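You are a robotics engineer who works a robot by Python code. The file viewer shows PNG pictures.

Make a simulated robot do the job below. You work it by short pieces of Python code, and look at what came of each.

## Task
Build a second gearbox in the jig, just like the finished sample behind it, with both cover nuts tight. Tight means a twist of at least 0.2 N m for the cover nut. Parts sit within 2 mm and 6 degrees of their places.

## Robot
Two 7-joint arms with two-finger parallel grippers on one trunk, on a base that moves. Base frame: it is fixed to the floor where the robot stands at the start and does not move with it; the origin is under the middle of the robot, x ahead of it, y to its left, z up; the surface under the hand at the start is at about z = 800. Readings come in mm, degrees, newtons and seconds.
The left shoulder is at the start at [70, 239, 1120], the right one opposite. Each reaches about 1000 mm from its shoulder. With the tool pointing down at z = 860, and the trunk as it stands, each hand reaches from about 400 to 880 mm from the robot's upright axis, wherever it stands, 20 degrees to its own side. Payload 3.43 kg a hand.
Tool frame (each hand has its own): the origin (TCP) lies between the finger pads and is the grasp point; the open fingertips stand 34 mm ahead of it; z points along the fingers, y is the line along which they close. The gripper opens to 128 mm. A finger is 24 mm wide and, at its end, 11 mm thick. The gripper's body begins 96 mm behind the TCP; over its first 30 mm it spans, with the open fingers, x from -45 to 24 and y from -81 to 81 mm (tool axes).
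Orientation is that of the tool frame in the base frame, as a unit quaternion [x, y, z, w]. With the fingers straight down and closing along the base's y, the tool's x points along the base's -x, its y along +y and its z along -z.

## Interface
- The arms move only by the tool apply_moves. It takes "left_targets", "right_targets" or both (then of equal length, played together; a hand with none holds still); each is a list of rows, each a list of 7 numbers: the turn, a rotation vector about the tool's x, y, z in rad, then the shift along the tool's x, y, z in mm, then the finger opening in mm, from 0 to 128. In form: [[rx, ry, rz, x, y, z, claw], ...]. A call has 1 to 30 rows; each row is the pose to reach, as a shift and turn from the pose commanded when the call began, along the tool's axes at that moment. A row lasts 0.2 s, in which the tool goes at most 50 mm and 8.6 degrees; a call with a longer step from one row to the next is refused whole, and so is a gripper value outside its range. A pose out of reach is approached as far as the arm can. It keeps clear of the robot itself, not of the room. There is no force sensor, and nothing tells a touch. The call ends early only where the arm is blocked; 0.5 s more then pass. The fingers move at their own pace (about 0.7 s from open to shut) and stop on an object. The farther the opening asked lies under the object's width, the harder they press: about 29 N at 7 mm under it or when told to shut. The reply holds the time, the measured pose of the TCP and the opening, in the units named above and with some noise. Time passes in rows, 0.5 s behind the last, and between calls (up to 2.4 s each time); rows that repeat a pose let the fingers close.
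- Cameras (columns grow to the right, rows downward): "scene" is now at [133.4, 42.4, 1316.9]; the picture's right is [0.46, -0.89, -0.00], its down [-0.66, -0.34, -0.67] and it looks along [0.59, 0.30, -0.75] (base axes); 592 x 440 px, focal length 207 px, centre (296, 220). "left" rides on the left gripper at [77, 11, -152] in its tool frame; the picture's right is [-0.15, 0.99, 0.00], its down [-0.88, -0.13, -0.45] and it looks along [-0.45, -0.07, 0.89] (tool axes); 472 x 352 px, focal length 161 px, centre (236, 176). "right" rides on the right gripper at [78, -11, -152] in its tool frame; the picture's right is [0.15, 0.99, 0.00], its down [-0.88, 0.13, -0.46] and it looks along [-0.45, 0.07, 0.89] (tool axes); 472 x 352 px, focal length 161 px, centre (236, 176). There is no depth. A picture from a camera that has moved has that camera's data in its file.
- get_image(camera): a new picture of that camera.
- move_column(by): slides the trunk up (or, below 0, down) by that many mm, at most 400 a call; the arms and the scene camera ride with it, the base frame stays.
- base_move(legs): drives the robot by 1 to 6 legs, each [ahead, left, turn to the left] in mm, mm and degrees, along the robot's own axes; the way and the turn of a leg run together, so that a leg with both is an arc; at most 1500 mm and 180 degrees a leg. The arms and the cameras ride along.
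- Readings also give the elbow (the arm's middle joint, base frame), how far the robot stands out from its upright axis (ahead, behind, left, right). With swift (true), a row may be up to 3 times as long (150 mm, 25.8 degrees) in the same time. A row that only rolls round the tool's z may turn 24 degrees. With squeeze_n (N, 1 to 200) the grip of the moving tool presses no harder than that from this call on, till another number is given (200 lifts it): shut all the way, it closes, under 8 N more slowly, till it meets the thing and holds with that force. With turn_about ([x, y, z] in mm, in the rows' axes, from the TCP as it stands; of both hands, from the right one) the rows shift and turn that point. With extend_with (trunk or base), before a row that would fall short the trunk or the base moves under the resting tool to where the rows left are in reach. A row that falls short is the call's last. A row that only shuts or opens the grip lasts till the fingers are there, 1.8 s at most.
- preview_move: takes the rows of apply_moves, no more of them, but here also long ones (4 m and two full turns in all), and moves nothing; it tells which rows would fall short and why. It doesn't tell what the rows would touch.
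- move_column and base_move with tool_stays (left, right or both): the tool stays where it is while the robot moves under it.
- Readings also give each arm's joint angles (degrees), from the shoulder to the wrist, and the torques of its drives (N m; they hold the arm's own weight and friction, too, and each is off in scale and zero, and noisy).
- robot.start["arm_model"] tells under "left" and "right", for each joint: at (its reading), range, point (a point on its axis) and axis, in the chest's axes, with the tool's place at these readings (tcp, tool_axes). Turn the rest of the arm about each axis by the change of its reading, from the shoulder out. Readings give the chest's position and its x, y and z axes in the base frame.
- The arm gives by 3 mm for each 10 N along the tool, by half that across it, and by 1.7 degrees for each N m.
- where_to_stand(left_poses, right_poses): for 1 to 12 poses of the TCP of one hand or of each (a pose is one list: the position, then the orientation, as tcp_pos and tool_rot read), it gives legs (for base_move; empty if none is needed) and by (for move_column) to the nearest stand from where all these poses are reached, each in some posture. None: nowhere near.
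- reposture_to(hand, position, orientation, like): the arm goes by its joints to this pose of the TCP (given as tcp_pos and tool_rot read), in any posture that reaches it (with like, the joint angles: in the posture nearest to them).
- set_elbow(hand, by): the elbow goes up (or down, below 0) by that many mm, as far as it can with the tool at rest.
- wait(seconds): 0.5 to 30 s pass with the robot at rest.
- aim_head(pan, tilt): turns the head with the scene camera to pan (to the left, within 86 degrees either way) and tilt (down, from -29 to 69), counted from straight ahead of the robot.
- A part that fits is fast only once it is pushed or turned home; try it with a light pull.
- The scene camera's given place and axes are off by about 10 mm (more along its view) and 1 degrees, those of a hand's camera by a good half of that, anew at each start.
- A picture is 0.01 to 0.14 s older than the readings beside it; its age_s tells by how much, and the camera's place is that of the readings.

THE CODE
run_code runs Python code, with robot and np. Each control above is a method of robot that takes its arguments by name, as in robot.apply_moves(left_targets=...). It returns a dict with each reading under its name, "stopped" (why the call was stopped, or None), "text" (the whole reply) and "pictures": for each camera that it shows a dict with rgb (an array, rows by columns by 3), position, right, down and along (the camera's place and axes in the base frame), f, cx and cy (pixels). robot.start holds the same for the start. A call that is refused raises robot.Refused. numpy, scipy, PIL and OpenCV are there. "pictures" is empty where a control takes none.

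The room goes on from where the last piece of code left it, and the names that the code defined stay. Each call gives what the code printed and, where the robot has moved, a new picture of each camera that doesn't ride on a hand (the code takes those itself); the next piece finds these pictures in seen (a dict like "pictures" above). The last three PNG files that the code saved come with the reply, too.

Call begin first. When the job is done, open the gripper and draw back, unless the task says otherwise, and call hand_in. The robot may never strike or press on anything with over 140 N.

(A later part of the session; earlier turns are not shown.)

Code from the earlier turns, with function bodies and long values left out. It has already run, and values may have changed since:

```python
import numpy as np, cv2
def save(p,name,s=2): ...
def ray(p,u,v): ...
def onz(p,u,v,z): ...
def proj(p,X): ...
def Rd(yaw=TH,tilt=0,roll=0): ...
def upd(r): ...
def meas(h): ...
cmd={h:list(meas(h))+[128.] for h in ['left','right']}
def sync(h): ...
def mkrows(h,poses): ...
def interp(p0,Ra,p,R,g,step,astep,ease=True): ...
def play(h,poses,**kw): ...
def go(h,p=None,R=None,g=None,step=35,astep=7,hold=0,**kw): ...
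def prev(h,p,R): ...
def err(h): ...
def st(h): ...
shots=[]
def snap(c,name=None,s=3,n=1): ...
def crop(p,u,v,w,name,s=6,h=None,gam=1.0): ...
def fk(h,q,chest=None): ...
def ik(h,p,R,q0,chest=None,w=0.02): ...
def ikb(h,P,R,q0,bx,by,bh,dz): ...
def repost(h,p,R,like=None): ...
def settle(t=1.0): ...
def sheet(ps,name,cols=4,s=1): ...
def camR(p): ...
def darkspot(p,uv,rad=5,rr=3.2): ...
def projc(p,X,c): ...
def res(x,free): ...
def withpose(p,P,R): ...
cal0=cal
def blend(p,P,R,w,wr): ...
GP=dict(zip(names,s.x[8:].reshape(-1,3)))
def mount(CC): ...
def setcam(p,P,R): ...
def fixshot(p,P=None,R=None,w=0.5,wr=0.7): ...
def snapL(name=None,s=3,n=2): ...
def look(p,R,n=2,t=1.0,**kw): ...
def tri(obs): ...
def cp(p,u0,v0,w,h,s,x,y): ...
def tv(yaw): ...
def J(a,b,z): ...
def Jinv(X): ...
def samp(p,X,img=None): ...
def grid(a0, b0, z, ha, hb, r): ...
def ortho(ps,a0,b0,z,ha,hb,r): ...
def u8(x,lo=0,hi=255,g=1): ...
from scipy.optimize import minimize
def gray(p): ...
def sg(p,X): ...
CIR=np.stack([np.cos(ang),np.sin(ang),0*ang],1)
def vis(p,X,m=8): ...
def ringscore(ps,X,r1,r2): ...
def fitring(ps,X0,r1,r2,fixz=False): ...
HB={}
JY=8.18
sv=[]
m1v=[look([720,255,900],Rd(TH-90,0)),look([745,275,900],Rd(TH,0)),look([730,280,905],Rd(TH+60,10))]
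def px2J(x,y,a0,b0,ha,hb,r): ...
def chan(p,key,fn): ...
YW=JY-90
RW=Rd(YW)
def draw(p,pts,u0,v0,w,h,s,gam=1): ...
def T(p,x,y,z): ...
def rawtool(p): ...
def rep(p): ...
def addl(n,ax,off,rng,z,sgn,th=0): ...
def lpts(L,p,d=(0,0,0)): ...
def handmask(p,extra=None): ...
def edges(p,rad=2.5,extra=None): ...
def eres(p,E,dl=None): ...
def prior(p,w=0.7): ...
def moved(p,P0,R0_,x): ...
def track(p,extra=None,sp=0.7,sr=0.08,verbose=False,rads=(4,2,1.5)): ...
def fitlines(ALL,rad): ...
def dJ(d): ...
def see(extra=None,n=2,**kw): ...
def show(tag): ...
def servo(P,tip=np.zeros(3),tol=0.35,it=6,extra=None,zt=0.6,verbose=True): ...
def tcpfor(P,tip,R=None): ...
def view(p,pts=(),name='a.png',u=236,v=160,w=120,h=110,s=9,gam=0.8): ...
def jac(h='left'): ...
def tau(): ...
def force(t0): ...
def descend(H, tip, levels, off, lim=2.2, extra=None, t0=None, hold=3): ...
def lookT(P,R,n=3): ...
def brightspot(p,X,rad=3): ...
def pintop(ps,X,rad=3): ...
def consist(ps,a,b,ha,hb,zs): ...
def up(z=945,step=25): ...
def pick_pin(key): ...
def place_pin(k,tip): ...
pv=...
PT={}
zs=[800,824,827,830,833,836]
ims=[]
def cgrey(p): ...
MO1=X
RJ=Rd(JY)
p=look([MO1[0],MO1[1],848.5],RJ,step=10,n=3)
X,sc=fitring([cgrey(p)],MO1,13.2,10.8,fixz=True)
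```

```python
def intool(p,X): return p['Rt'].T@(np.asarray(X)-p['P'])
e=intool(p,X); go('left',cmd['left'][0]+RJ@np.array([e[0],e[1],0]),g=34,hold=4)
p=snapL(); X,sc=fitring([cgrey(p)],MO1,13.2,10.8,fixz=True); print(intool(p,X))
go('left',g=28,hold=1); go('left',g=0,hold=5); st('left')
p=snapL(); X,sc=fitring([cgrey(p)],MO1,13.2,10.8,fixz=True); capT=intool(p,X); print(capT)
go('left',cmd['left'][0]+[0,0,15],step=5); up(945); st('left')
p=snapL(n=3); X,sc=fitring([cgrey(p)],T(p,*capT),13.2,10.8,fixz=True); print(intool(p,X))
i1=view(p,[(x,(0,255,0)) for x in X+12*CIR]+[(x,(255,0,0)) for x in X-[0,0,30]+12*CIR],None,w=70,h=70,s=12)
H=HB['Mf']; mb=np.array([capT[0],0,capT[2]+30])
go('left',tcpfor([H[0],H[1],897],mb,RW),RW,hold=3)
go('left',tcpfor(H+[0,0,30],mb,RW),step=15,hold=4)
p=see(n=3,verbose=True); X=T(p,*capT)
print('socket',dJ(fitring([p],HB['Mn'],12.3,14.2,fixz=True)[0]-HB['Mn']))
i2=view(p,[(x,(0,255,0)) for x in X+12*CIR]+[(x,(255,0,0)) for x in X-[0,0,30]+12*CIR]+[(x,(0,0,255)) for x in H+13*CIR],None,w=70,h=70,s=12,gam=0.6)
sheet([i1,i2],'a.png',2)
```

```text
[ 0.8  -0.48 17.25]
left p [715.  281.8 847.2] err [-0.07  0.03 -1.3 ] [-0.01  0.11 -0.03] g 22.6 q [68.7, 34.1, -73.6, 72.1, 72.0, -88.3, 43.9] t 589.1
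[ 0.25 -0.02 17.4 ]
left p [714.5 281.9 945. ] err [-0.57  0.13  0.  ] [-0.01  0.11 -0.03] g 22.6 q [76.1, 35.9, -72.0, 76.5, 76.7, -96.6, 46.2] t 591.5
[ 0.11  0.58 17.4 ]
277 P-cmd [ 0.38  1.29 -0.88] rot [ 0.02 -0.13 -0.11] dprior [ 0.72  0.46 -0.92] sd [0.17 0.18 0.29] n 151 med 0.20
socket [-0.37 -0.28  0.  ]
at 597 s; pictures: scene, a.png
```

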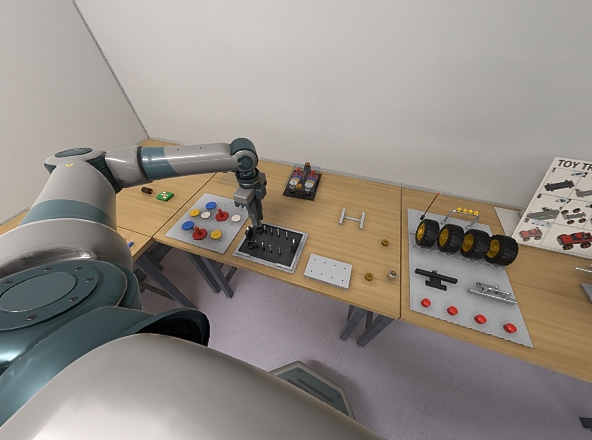

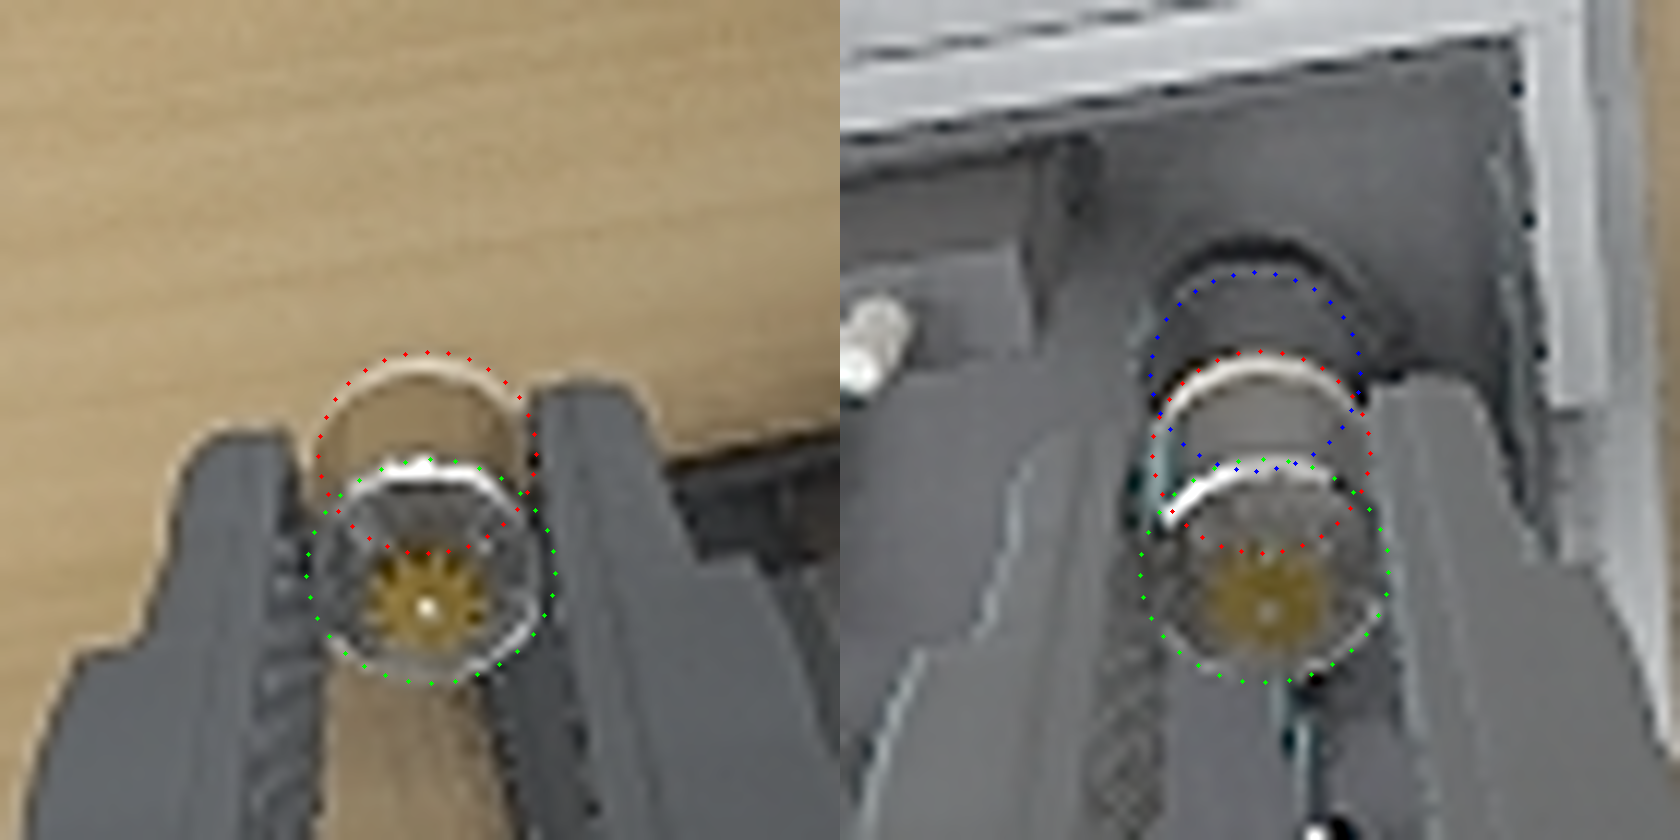

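```python
def approach(Ht,tip,levels,extra=None,p=None):
    p=p or see(extra); offs=[cmd['left'][0]-T(p,*tip)]
    for dz in levels:
        go('left',Ht+[0,0,dz]+np.mean(offs[-3:],0),step=5,hold=4); p=see(extra,n=1); offs.append(cmd['left'][0]-T(p,*tip))
    print('  hover',dJ(T(p,*tip)-Ht))
    return np.mean(offs[-3:],0),tau(),p
mb=np.array([0.15,0.1,capT[2]+30])
Ht=J(36.2,63.2,820.5)
off,t0,p=approach(Ht,mb,[18,10,6,3])
p,ok=descend(Ht,mb,[1,-1,-3,-5,-7,-9,-11,-13,-15],off,t0=t0,lim=3)
print(T(p,*mb)[2])
view(p,[],'a.png',w=100,h=100,s=9,gam=0.6);
```

```text
hover [0.11 0.24 2.73]
  dz 1.0 real [-0.03 -0.4   1.02] lag 0.02 rot [ 0.05 -0.12 -0.13] g 22.6 F [0.2 0.4 0.1]
  dz -1.0 real [-0.25 -0.51 -0.61] lag 0.39 rot [ 0.   -0.1  -0.07] g 22.6 F [-0.1  0.6  0.9]
  dz -3.0 real [-0.13 -0.34 -2.73] lag 0.27 rot [-0.09 -0.18 -0.08] g 22.6 F [ 1.3 -0.5  0.4]
  dz -5.0 real [-0.17 -0.19 -4.57] lag 0.43 rot [-0.08 -0.21 -0.11] g 22.6 F [ 2.  -1.2  1.5]
  dz -7.0 real [-0.2  -0.17 -6.3 ] lag 0.70 rot [-0.07 -0.2  -0.1 ] g 22.6 F [ 2.2 -1.4  1.4]
  dz -9.0 real [-0.1  -0.12 -8.78] lag 0.22 rot [-0.1  -0.22 -0.1 ] g 22.6 F [ 2.2 -1.4  1.3]
  dz -11.0 real [ -0.12  -0.15 -10.59] lag 0.41 rot [-0.05 -0.22 -0.07] g 22.6 F [ 1.9 -1.3  0.8]
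  dz -13.0 real [ -0.12  -0.18 -11.54] lag 1.46 rot [ 0.01 -0.2  -0.08] g 22.6 F [ 1.6 -1.1  4.2]
  dz -15.0 real [ -0.1   -0.21 -11.73] lag 3.27 rot [ 0.03 -0.19 -0.08] g 22.6 F [ 0.8 -0.3  8.8]
808.7720353849793
at 610 s; pictures: scene, a.png
```

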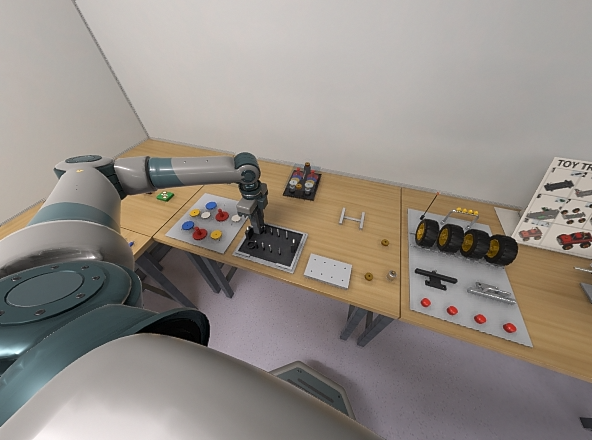

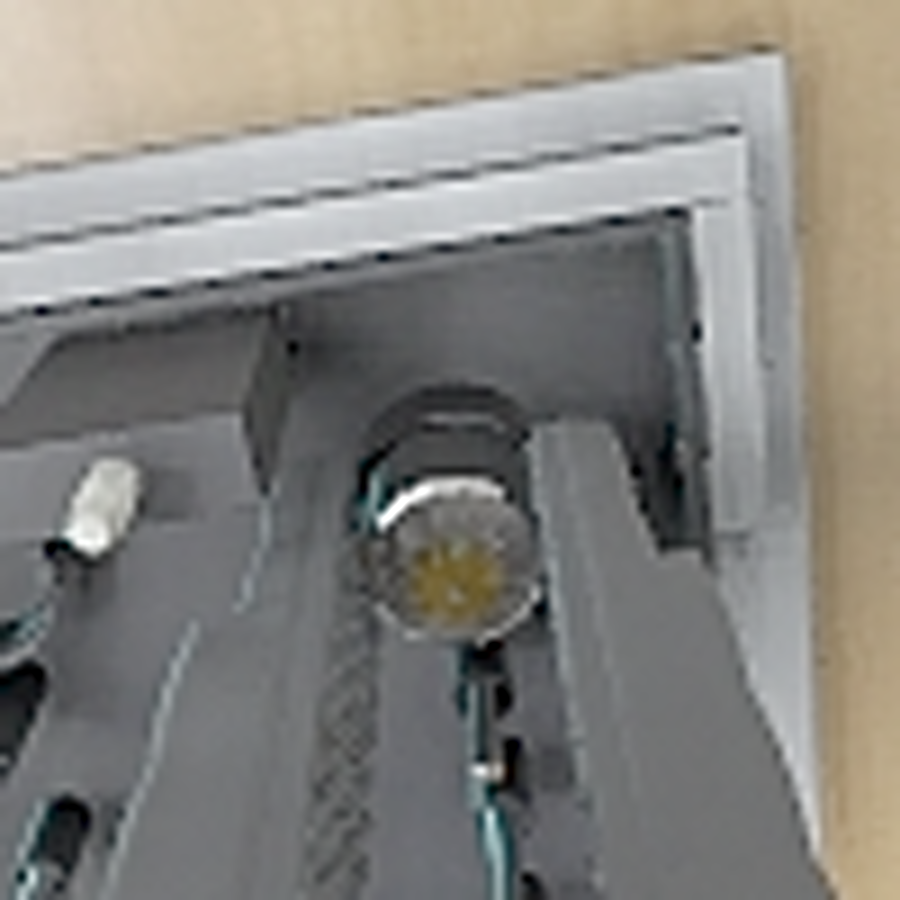

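```python
go('left',cmd['left'][0]+[0,0,2.5],hold=2); go('left',g=32,hold=4)
go('left',cmd['left'][0]+[0,0,25],step=7); up(945)
go('left',[520,60,945],RW,g=100)
m2v=[look([545,-60,925],Rd(YW,0),n=3),look([545,-70,930],Rd(YW,25),n=3),look([570,-70,925],Rd(JY,0),n=3),look([560,-60,925],Rd(JY+45,15),n=3),look([650,-40,925],Rd(JY,15),n=3),look([660,-20,925],Rd(JY-70,5),n=3)]
sheet([q['rgb'][:220,96:376] for q in m2v],'a.png',3,2)
```

```text
at 636 s; pictures: scene, a.png
```

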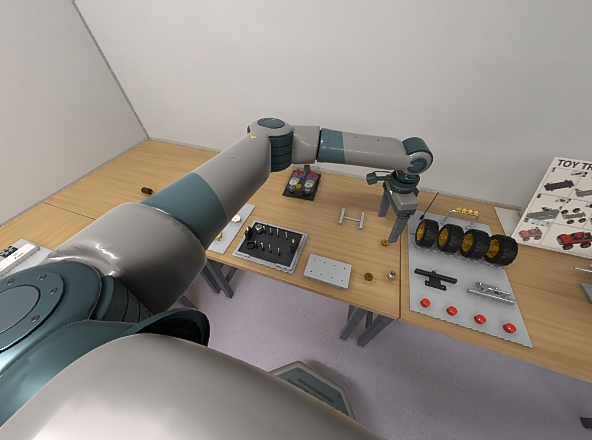

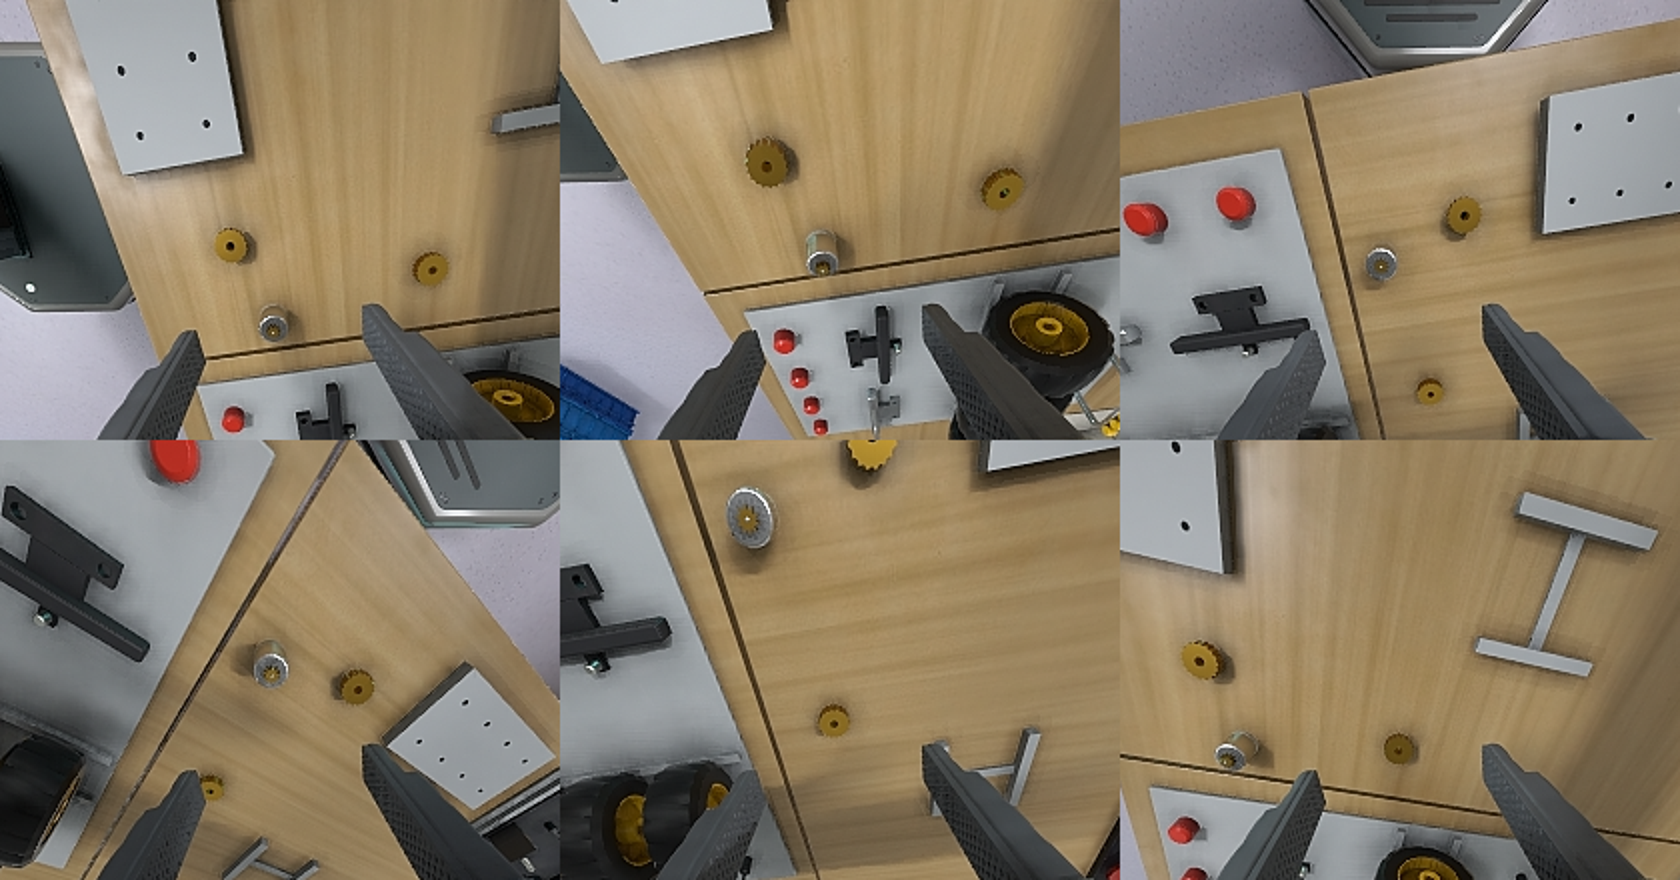

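```python
def sp(i,x,y): return (m2v[i],96+(x%560)/2,(y%440)/2)
X,r=tri([sp(0,273,329),sp(1,822,269),sp(2,1380,267),sp(3,271,673),sp(4,748,519),sp(5,1231,759)]); print(X,r)
MO2,sc=fitring([cgrey(q) for q in m2v],np.array([X[0],X[1],830.5]),13.2,10.8); print(MO2,sc)
N1,r=tri([sp(0,230,246),sp(1,766,166),sp(2,1464,215),sp(3,357,690),sp(5,1199,661)]); print(N1,r)
N2,r=tri([sp(0,432,270),sp(1,1004,191),sp(2,1430,391),sp(4,833,721),sp(5,1398,750)]); print(N2,r)
go('left',[MO2[0],MO2[1],925],RW,g=50)
p=look([MO2[0],MO2[1],885],RW,step=20)
p=look([MO2[0],MO2[1],848],RW,step=10,n=3)
X,sc=fitring([cgrey(p)],MO2,13.2,10.8,fixz=True); print(dJ(X-MO2),sc,'in tool',intool(p,X))
view(p,[(x,(0,255,0)) for x in X+12*CIR],'a.png',w=110,h=100,s=7);
```

```text
[539.17 -83.8  832.13] [[0.1, 1.3], [0.6, -1.0], [0.5, -0.8], [-0.1, 0.0], [0.2, 0.9], [-0.6, -0.1]]
[538.86 -83.38 830.36] 0.226425033690948
[506.43 -20.48 813.32] [[0.1, 0.9], [0.2, 0.3], [0.5, 0.0], [0.7, -0.3], [0.7, -0.2]]
[668.01 -40.92 810.16] [[-1.0, 0.7], [-0.9, 0.1], [-0.0, 0.6], [0.4, 0.4], [0.5, -0.4]]
[ 0.21 -0.29  0.  ] 0.28737796371646585 in tool [-0.32  0.08 17.67]
at 642 s; pictures: scene, a.png
```

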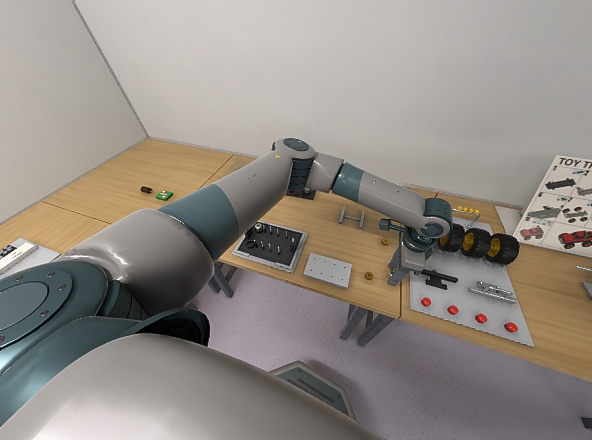

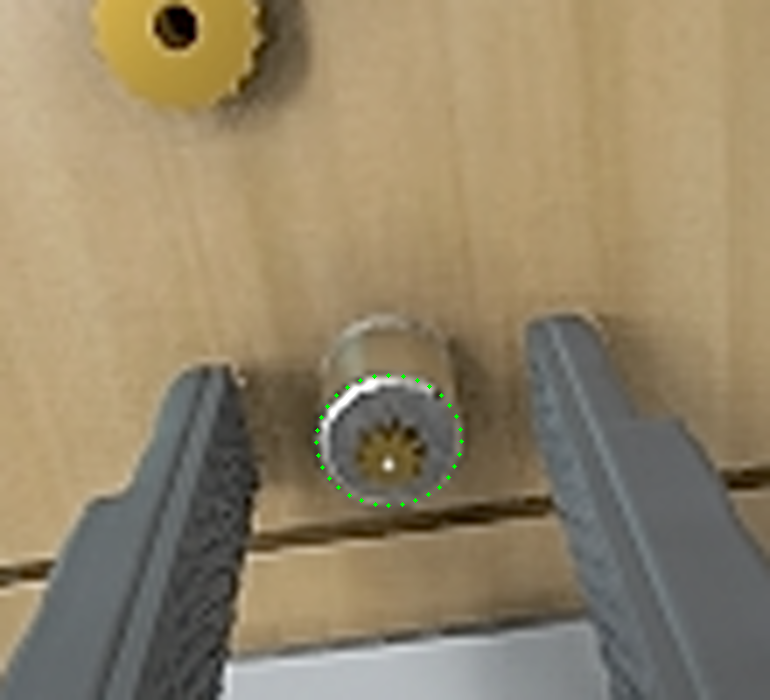

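```python
go('left',cmd['left'][0]+[0,0,1.5],g=34,hold=3)
go('left',g=28,hold=1); go('left',g=0,hold=5); st('left')
p=snapL(); X,sc=fitring([cgrey(p)],MO2,13.2,10.8,fixz=True); capT=intool(p,X); print(capT)
go('left',cmd['left'][0]+[0,0,15],step=5); up(945)
p=snapL(n=3); X,sc=fitring([cgrey(p)],T(p,*capT),13.2,10.8,fixz=True); print(intool(p,X))
H=J(-36.2,63.2,820.5); mb=np.array([capT[0],0.1,capT[2]+30])
go('left',tcpfor([H[0],H[1],897],mb,RW),RW,hold=3)
go('left',tcpfor(H+[0,0,30],mb,RW),step=15,hold=4)
p=see(n=3,verbose=True); X=T(p,*capT)
view(p,[(x,(0,255,0)) for x in X+12*CIR]+[(x,(255,0,0)) for x in X-[0,0,30]+12*CIR]+[(x,(0,0,255)) for x in H+13*CIR],'a.png',w=70,h=70,s=12,gam=0.6);
```

```text
left p [539.4 -83.7 848.6] err [ 0.54 -0.32 -0.9 ] [0.23 0.26 0.26] g 22.7 q [80.6, 5.3, -99.8, 91.6, 80.2, -79.8, 6.4] t 645.3
[-1.22 -0.53 18.73]
[-0.63 -0.07 18.74]
302 P-cmd [-0.43  0.72 -1.02] rot [0.13 0.18 0.22] dprior [-0.31 -0.04 -0.13] sd [0.17 0.18 0.26] n 169 med 0.18
at 653 s; pictures: scene, a.png
```

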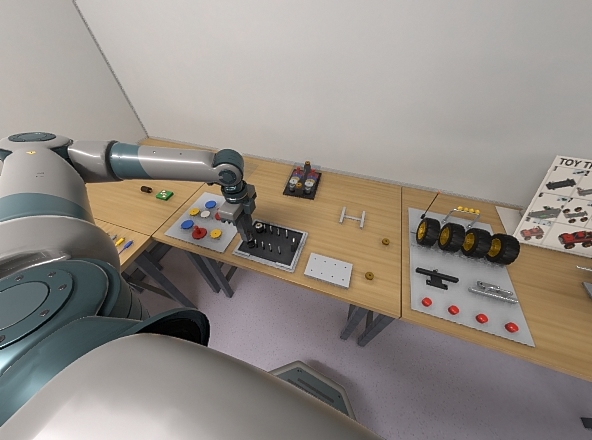

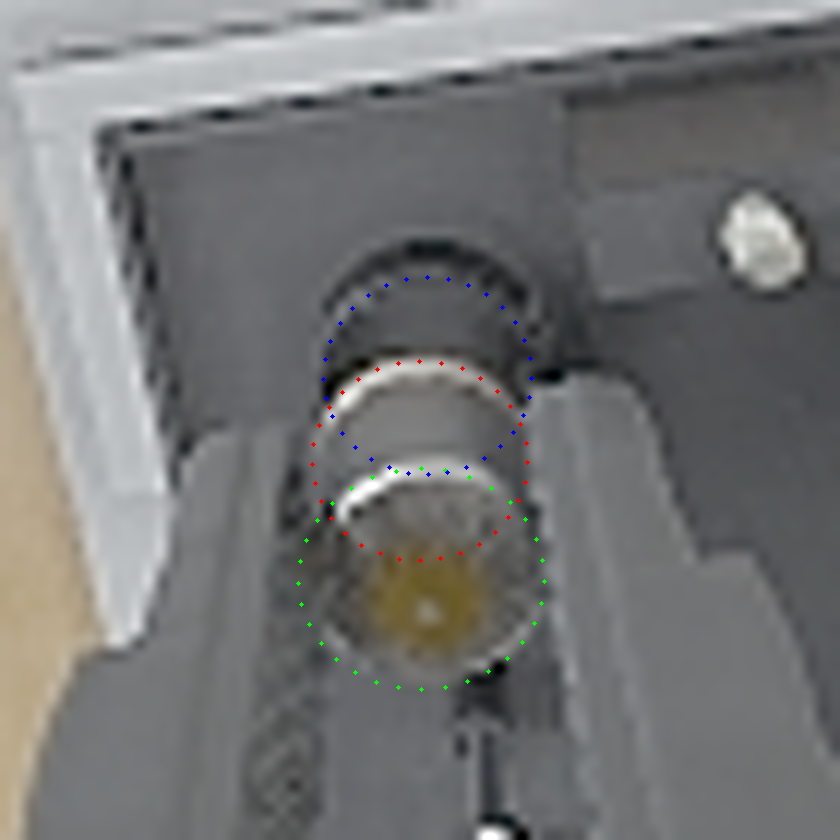

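```python
mb=np.array([-0.55,0.1,capT[2]+30]); Ht=H
off,t0,p=approach(Ht,mb,[18,10,6,3])
p,ok=descend(Ht,mb,[1,-1,-3,-6,-9,-11,-13,-15,-17],off,t0=t0,lim=4)
zb=T(p,*mb)[2]; print(zb)
if zb<810:
    go('left',cmd['left'][0]+[0,0,3.5],hold=2); go('left',g=32,hold=4)
    go('left',cmd['left'][0]+[0,0,25],step=7); up(945)
```

```text
hover [-0.34  0.3   2.47]
  dz 1.0 real [ 0.4  -0.26  0.95] lag -0.05 rot [0.15 0.2  0.23] g 22.7 F [ 0.1 -0.4  0.3]
  dz -1.0 real [ 1.08  0.42 -1.2 ] lag -0.20 rot [0.16 0.18 0.24] g 22.7 F [-0.5  0.2  1.1]
  dz -3.0 real [-0.04 -0.71 -2.69] lag 0.31 rot [0.11 0.19 0.2 ] g 22.7 F [-0.4 -0.1  1.7]
  dz -6.0 real [-0.17 -0.29 -5.85] lag 0.15 rot [0.14 0.21 0.24] g 22.7 F [ 0.6 -0.   0.2]
  dz -9.0 real [ 0.46 -0.29 -8.95] lag 0.05 rot [0.05 0.18 0.26] g 22.7 F [-0.2  0.3  1. ]
  dz -11.0 real [  0.53  -0.69 -10.98] lag 0.02 rot [0.15 0.18 0.27] g 22.7 F [ 0.2 -0.   0.6]
  dz -13.0 real [  0.36  -0.56 -11.41] lag 1.59 rot [0.11 0.12 0.22] g 22.7 F [ 0.6 -0.1  2.9]
  dz -15.0 real [  0.37  -0.53 -11.49] lag 3.51 rot [0.11 0.1  0.22] g 22.7 F [ 0.1 -0.2  7.7]
  dz -17.0 real [  0.38  -0.68 -11.62] lag 5.38 rot [0.23 0.11 0.25] g 22.7 F [-1.   2.4 12.1]
808.8753224222561
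at 671 s; pictures: scene
```

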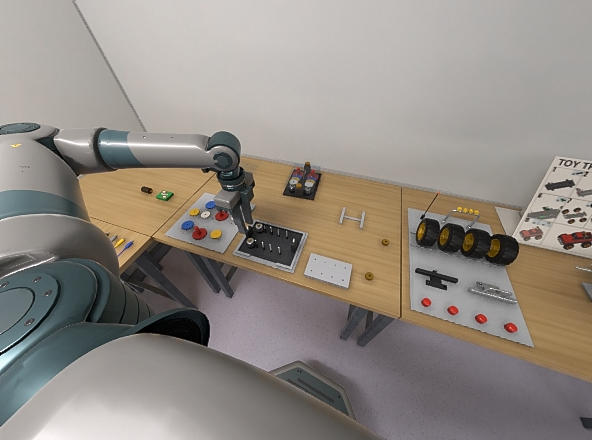

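```python
X=np.array([HB['Wf'][0],HB['Wf'][1],851.]); tip=np.array([0,5.5,34.])
go('left',tcpfor(X+[0,0,45],tip),g=0,hold=3)
go('left',tcpfor(X+[0,0,15],tip),step=12,hold=3)
off,t0,p=approach(X,tip,[8,4])
p,ok=descend(X,tip,[1,-1,-3,-5,-7,-9,-11,-13,-8,-4,-2],off,t0=t0,lim=14)
go('left',cmd['left'][0]+[0,0,15],step=5); up(945)
```

```text
hover [-0.08  1.09  4.23]
  dz 1.0 real [-0.42  0.61  0.73] lag -0.27 rot [-0.23  0.04 -0.16] g 0.0 F [ 0.1 -0.4  0. ]
  dz -1.0 real [0.3  0.5  0.38] lag 1.38 rot [-0.17 -0.01 -0.18] g 0.0 F [0.2 0.1 3.2]
  dz -3.0 real [0.31 0.35 0.21] lag 3.21 rot [-0.17 -0.1  -0.18] g 0.0 F [ 0.  -0.1  6.6]
  dz -5.0 real [ 0.44  0.29 -0.25] lag 4.75 rot [-0.16 -0.18 -0.17] g 0.0 F [-0.3  0.6 11.1]
  dz -7.0 real [ 0.7   0.22 -0.38] lag 6.62 rot [-0.14 -0.23 -0.18] g 0.0 F [-0.8  1.8 17. ]
  dz -9.0 real [ 1.07  0.21 -0.53] lag 8.47 rot [-0.06 -0.07 -0.15] g 0.0 F [-3.6  3.2 19.3]
  dz -11.0 real [ 1.08 -0.01 -0.62] lag 10.38 rot [ 0.06 -0.23 -0.13] g 0.0 F [-3.8  4.8 26.2]
  dz -13.0 real [ 1.14 -0.08 -0.76] lag 12.24 rot [ 0.   -0.31 -0.11] g 0.0 F [-3.5  4.  28.3]
  dz -8.0 real [ 1.13 -0.05 -0.29] lag 7.71 rot [-0.05 -0.16 -0.14] g 0.0 F [-2.4  2.2 18.3]
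  dz -4.0 real [1.04 0.02 0.09] lag 4.09 rot [-0.1  -0.12 -0.16] g 0.0 F [-1.   1.  11.3]
  dz -2.0 real [0.96 0.03 0.21] lag 2.21 rot [-0.17 -0.09 -0.18] g 0.0 F [-0.3  0.2  7. ]
at 689 s; pictures: scene
```

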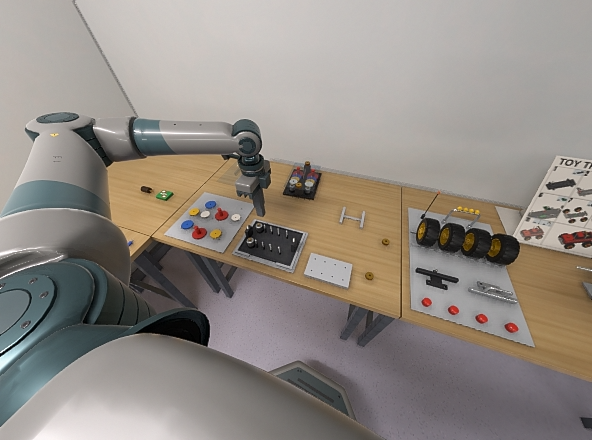

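```python
def cred(p): return chan(p,'r',lambda im:(im[...,0]-im[...,2])/(im[...,0]+im[...,2]+20))
cal=cal0
print(Jinv(np.array([389.7,594.5,848])))
X2=tri([cp(shots[6],236,120,300,240,5,699,838),cp(shots[5],236,120,300,240,5,708,720)])[0]; print(X2)
ims=[]
for X in [np.array([389.7,594.5,848]),X2]:
    a,b,_=Jinv(X)
    ims+=[u8(ortho(cal,a,b,z,32,32,0.2),20,240) for z in [806,809,812,845,848]]
for k in ['W1','Y1','B1','W2','Y2']:
    a,b,z=Jinv(GP[k]); ims.append(u8(ortho(cal,a,b,z,32,32,0.2),20,240))
sheet(ims,'a.png',5)
```

```text
[-50.64 275.39 848.  ]
[503.19 581.18 844.89]
at 689 s; pictures: a.png
```

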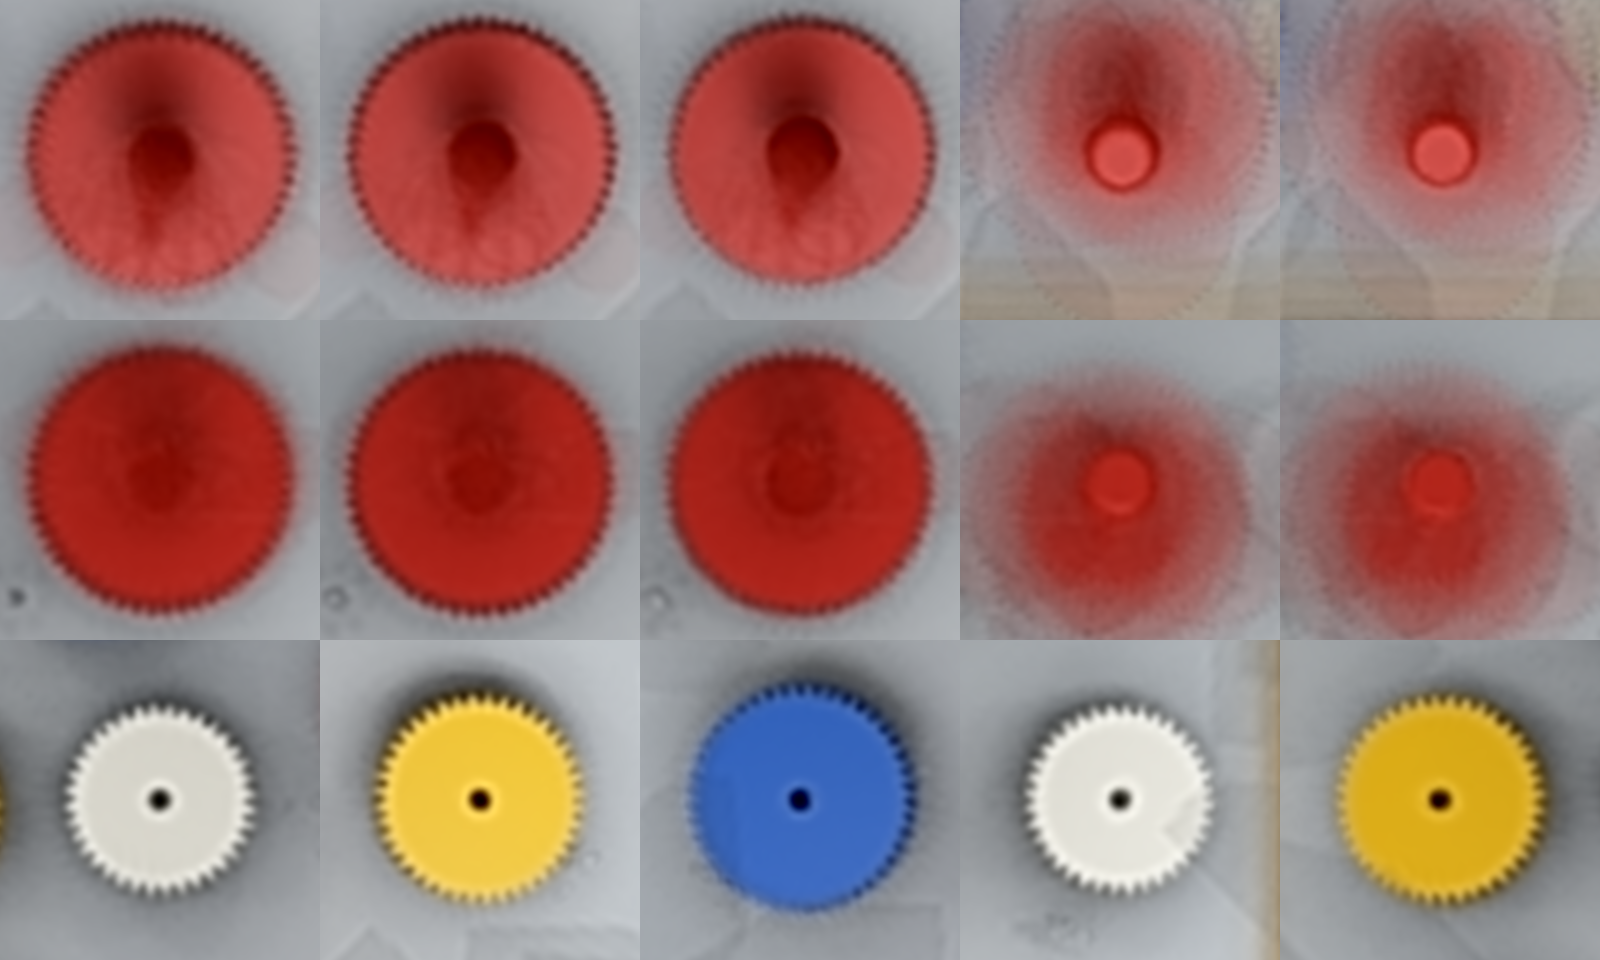

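```python
rc=[cred(q) for q in cal]
RG={}
for k,X in dict(R1=np.array([389.7,594.5,848]),R2=X2).items():
    W,sc=fitring(rc,np.array([X[0],X[1],810]),28.3,25); Tp,sc2=fitring(cal,np.array([X[0],X[1],847]),7.2,5.2); RG[k]=W; print(k,W,sc,Tp,sc2)
print(consist(cal,-10,205,8,8,np.arange(800,810,1.)))
# mat pegs give the mat's height
X=RG['R2']
go('left',[X[0],X[1],945],RW,g=40)
p=look([X[0],X[1],895],RW,step=20)
W,sc=fitring([cred(p)],X,28.3,25,fixz=True); print(dJ(W-X),intool(p,W))
p=look([X[0],X[1],860],RW,step=10,n=3)
view(p,[(x,(0,255,0)) for x in X+27*CIR]+[(x,(0,255,255)) for x in np.array([X[0],X[1],847])+7*CIR],'a.png',w=110,h=100,s=9);
```

```text
R1 [391.19 594.35 809.36] 0.32933778196117997 [390.92 594.26 845.3 ] 0.273934853046916
R2 [502.69 581.06 809.33] 0.3923083996685799 [502.31 581.36 845.11] 0.1443986439126021
[(np.float64(800.0), 15, 0.292), (np.float64(801.0), 15, 0.323), (np.float64(802.0), 15, 0.352), (np.float64(803.0), 15, 0.378), (np.float64(804.0), 15, 0.402), (np.float64(805.0), 15, 0.426), (np.float64(806.0), 15, 0.451), (np.float64(807.0), 15, 0.476), (np.float64(808.0), 15, 0.503), (np.float64(809.0), 15, 0.536)]
[ 0.6  -0.15  0.  ] [ 0.19  1.13 85.57]
at 696 s; pictures: scene, a.png
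```

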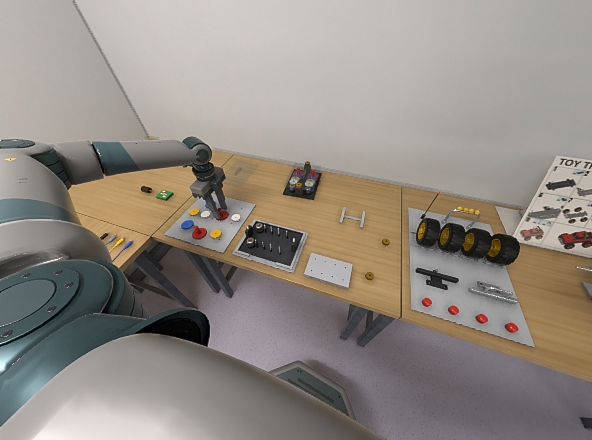

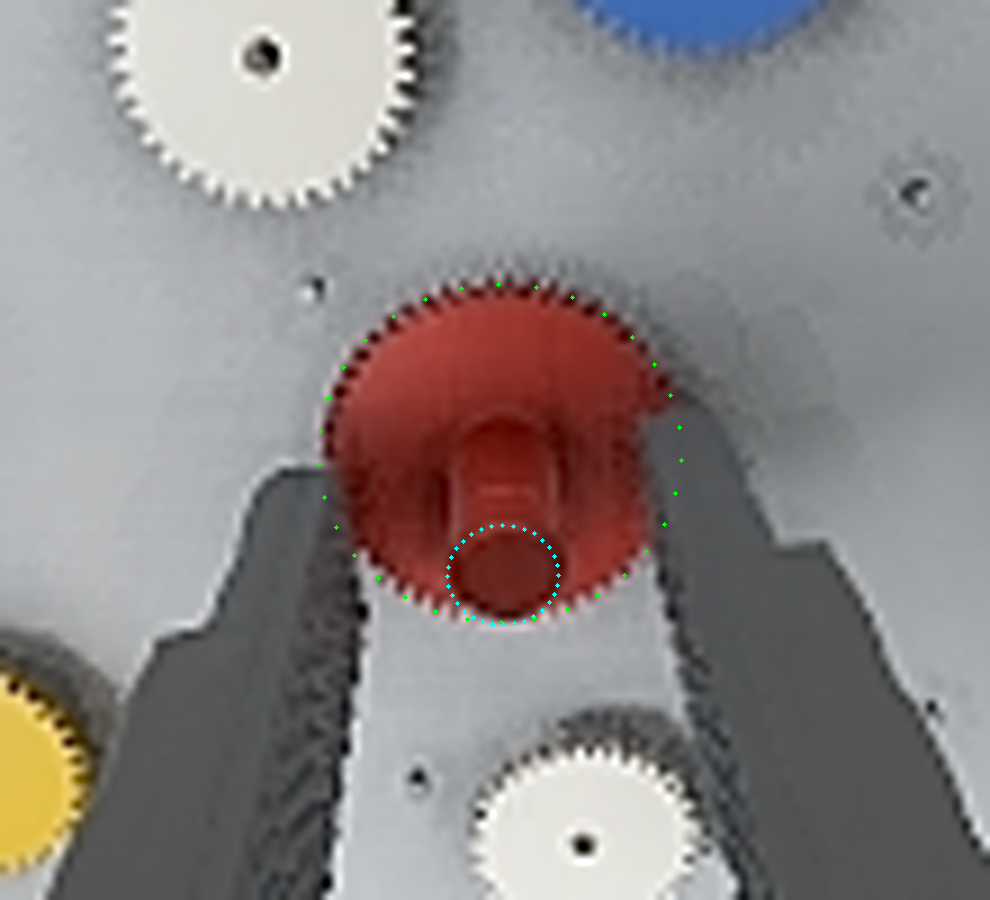

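```python
def fitarc(p,X0,r1,r2,mask=None,n=96,sel=None):
    an=np.linspace(0,2*np.pi,n,endpoint=False); C=np.stack([np.cos(an),np.sin(an),0*an],1)
    m=handmask(p) if mask is None else mask
    ok=np.ones(n,bool)
    for r in (r1,r2):
        uv=np.clip(proj(p,X0+r*C).astype(int),0,[471,351]); ok&=m[uv[:,1],uv[:,0]]==0
    if sel is not None: ok&=sel(C)
    C=C[ok]
    f=lambda d:-(sg(p,X0+np.r_[d,0]+r2*C)-sg(p,X0+np.r_[d,0]+r1*C)).mean()
    s=minimize(f,np.zeros(2),method='Nelder-Mead',options=dict(initial_simplex=[[0,0],[.7,0],[0,.7]],xatol=0.01,fatol=1e-7))
    return X0+np.r_[s.x,0],-s.fun,ok.mean()
W,sc,fr=fitarc(cred(p),X,28.3,25); print('open',intool(p,W),sc,fr)
go('left',g=24,hold=2); go('left',g=18,hold=1); go('left',g=0,hold=5); st('left')
p=snapL(n=3); W,sc,fr=fitarc(cred(p),X,28.3,25); wT=intool(p,W); print('shut',wT,sc,fr)
go('left',cmd['left'][0]+[0,0,20],step=5,hold=3)
p=snapL(n=3); W,sc,fr=fitarc(cred(p),T(p,*wT),28.3,25); print('lifted',intool(p,W),sc,fr)
view(p,[(x,(0,255,0)) for x in W+27*CIR]+[(x,(0,255,255)) for x in W+[0,0,37]+7*CIR],'a.png',w=80,h=80,s=11);
```

```text
open [ 1.57  1.15 50.92] 0.47400914768159913 0.5208333333333334
left p [500.6 579.1 860.3] err [-2.09 -1.96  0.3 ] [ 0.01 -0.16 -0.31] g 14.1 q [76.9, 78.5, -94.6, 96.7, 85.2, -72.7, -63.0] t 699.2
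shut [ 1.61  0.06 50.76] 0.48751942002642495 0.34375
lifted [ 1.43  0.49 50.76] 0.43522008432507947 0.3541666666666667
at 701 s; pictures: scene, a.png
```

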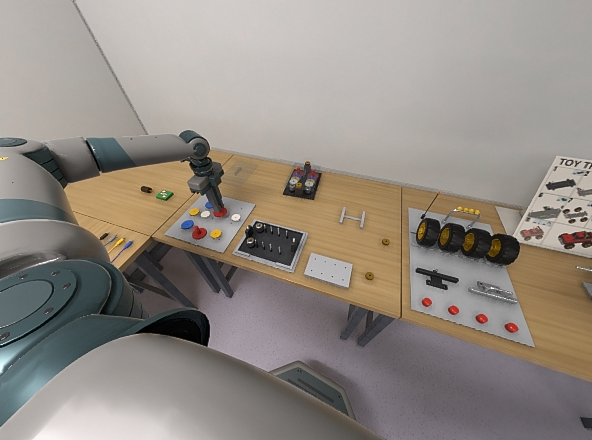

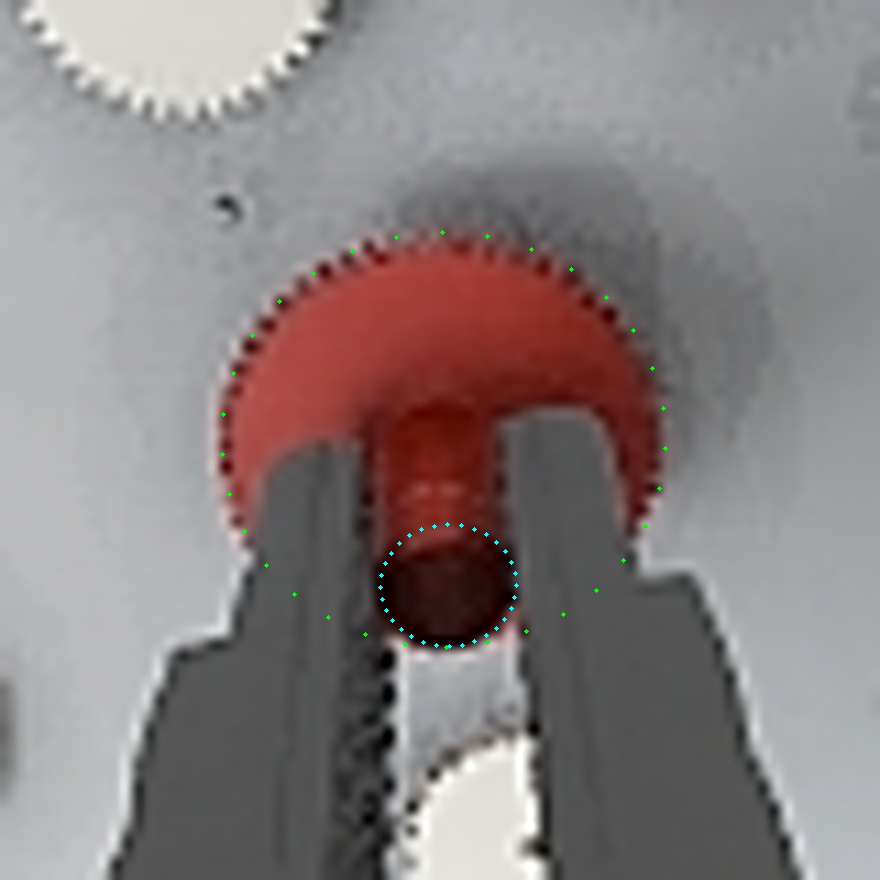

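```python
def fitdisc(p,X0,r,th=5.5,dr=1.3,mask=None,n=208,sel=None,fitr=False,sign=1):
    # X0: centre of the TOP face; silhouette uses the lower edge where the side faces the camera
    an=np.linspace(0,2*np.pi,n,endpoint=False); C=np.stack([np.cos(an),np.sin(an),0*an],1)
    face=((p['position']-(X0+r*C))*C).sum(1)>0; Z=np.outer(face,[0,0,-th])
    m=handmask(p) if mask is None else mask; ok=np.ones(n,bool)
    for rr in (r-dr,r+dr):
        uv=np.clip(proj(p,X0+Z+rr*C).astype(int),0,[471,351]); ok&=m[uv[:,1],uv[:,0]]==0
    if sel is not None: ok&=sel(C)
    C=C[ok]; Z=Z[ok]; k=3 if fitr else 2
    def f(d):
        X=X0+np.r_[d[:2],0]+Z; rr=r+(d[2] if fitr else 0)
        return -sign*(sg(p,X+(rr-dr)*C)-sg(p,X+(rr+dr)*C)).mean()
    s=minimize(f,np.zeros(k),method='Nelder-Mead',options=dict(initial_simplex=np.vstack([np.zeros(k),0.7*np.eye(k)]),xatol=0.01,fatol=1e-7))
    return X0+np.r_[s.x[:2],0],-s.fun,ok.mean(),r+(s.x[2] if fitr else 0)
def cred(p): return chan(p,'r',lambda im:(im[...,0]-im[...,2])/(im[...,0]+im[...,2]+20))
Xt=np.array([X[0],X[1],812.1])
for q in shots[-4:-2]+cal[:1]+cal[11:12]:
    W,sc,fr,r=fitdisc(cred(q),Xt,26.5,fitr=True); print(q['id'],dJ(W-Xt),intool(q,W),round(sc,2),fr,round(r,2))
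q=shots[-3]; r0=fitdisc(cred(q),Xt,26.5,fitr=True)[3]
wTop=wT-[0,0,2.8]
for q in shots[-2:]:
    W,sc,fr,r=fitdisc(cred(q),T(q,*wTop),r0); print(q['id'],intool(q,W),sc,fr)
```

```text
331 [0.54 0.26 0.  ] [ 0.6   1.05 82.79] 0.38 0.6971153846153846 25.71
332 [0.2  1.15 0.  ] [ 1.98  0.84 48.15] 0.42 0.5288461538461539 25.56
7 [-0.16 -0.03  0.  ] [ -0.89  -9.41 108.2 ] 0.37 1.0 25.79
18 [-0.02  0.48  0.  ] [ 18.07  25.67 108.19] 0.37 1.0 25.71
333 [ 2.08 -0.28 47.96] 0.4351461638941039 0.3605769230769231
334 [ 2.11  0.06 47.96] 0.36788595320892675 0.3605769230769231
at 701 s; pictures: none, as the robot has not moved
```

```python
gb=np.array([1.7,0.1,53.6])
def discpts(c,r,z0,z1): return np.array([[c[0]+r*np.cos(t),c[1]+r*np.sin(t),z] for t in np.linspace(0,6.283,16) for z in (z0,z1)])
ex=discpts(gb,28,gb[2]-6,gb[2])
up(950)
Ht=np.array([*HB['Rf'][:2],851.2])
go('left',tcpfor(Ht+[0,0,45],gb),hold=2); go('left',tcpfor(Ht+[0,0,22],gb),step=12,hold=4)
p=see(ex,verbose=True)
off,t0,p=approach(Ht,gb,[12,7,3.5],ex,p)
p,ok=descend(Ht,gb,[1.5,0,-1.5,-3,-5],off,t0=t0,lim=2,extra=ex)
view(p,[],'a.png',w=110,h=100,s=8,gam=0.7);
```

```text
335 P-cmd [ 0.2  -0.12 -1.07] rot [-0.02  0.11 -0.18] dprior [ 0.05 -0.05 -0.66] sd [0.19 0.21 0.18] n 238 med 0.11
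  hover [0.24 0.09 3.41]
  dz 1.5 real [-0.06 -0.32  2.02] lag 0.52 rot [-0.06  0.11 -0.17] g 14.1 F [-0.3  0.1  0.6]
  dz 0.0 real [-0.4  -0.3   0.05] lag 0.05 rot [-0.03  0.12 -0.18] g 14.1 F [-0.  -0.1  0.3]
  dz -1.5 real [-0.74 -0.04 -0.79] lag 0.71 rot [-0.05  0.12 -0.17] g 14.1 F [ 0.1 -0.2  0.3]
  dz -3.0 real [-0.12  0.53 -2.66] lag 0.34 rot [-0.05  0.13 -0.16] g 14.1 F [-0.1 -0.   0.8]
  dz -5.0 real [-0.19 -0.17 -4.59] lag 0.41 rot [-0.02  0.12 -0.17] g 14.1 F [0.3 0.2 0.5]
at 715 s; pictures: scene, a.png
```

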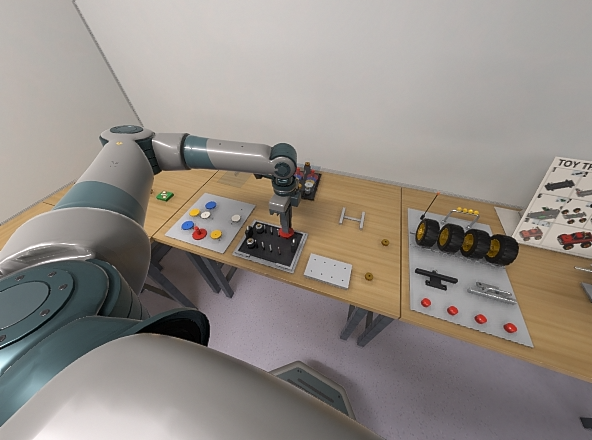

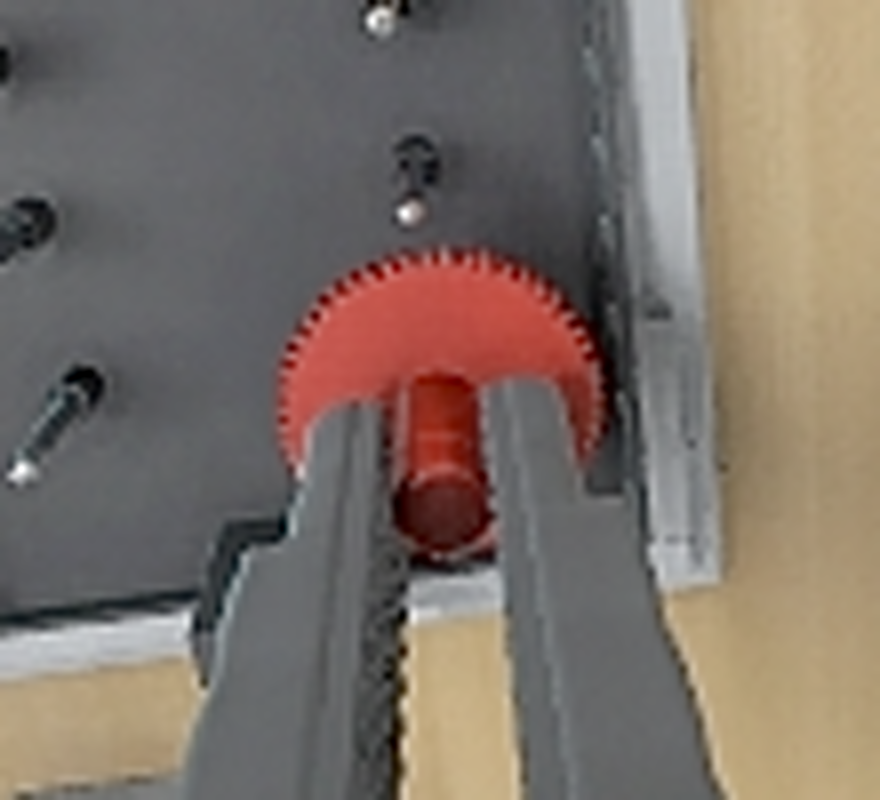

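```python
p,ok=descend(Ht,gb,[-8,-12,-16,-20,-24,-27,-29.5,-31.5,-33.5,-35],off,t0=t0,lim=2.6,extra=ex)
print('bottom z',T(p,*gb)[2])
view(p,[],'a.png',w=110,h=100,s=8,gam=0.7);
```

```text
dz -8.0 real [-0.54  0.08 -7.5 ] lag 0.50 rot [-0.04  0.11 -0.19] g 14.1 F [ 0.4 -0.1 -0.4]
  dz -12.0 real [ -1.02  -0.16 -11.05] lag 0.95 rot [-0.04  0.12 -0.19] g 14.1 F [ 0.1 -0.   0.3]
  dz -16.0 real [ -0.66  -0.27 -15.69] lag 0.31 rot [-0.03  0.16 -0.16] g 14.1 F [-0.3 -0.3  0.2]
  dz -20.0 real [ -0.11   0.18 -19.63] lag 0.37 rot [-0.08  0.1  -0.17] g 14.1 F [-0.2 -0.5  0.7]
  dz -24.0 real [ -0.27   0.05 -23.59] lag 0.41 rot [-0.1   0.01 -0.17] g 14.1 F [ 0.8 -0.7  0.7]
  dz -27.0 real [ -0.24  -0.43 -26.56] lag 0.44 rot [ 0.    0.14 -0.14] g 14.1 F [ 0.3  0.2 -0.4]
  dz -29.5 real [ -0.39  -0.34 -29.4 ] lag 0.10 rot [-0.02  0.12 -0.15] g 14.1 F [ 0.7 -0.3  0.9]
  dz -31.5 real [ -0.44  -0.38 -30.71] lag 0.79 rot [-0.03  0.05 -0.13] g 14.1 F [ 1.7 -0.5  1.7]
  dz -33.5 real [ -0.4   -0.39 -30.69] lag 2.81 rot [-0.02  0.14 -0.11] g 14.1 F [-0.7 -0.9  7.1]
bottom z 820.5140613448157
at 724 s; pictures: scene, a.png
```

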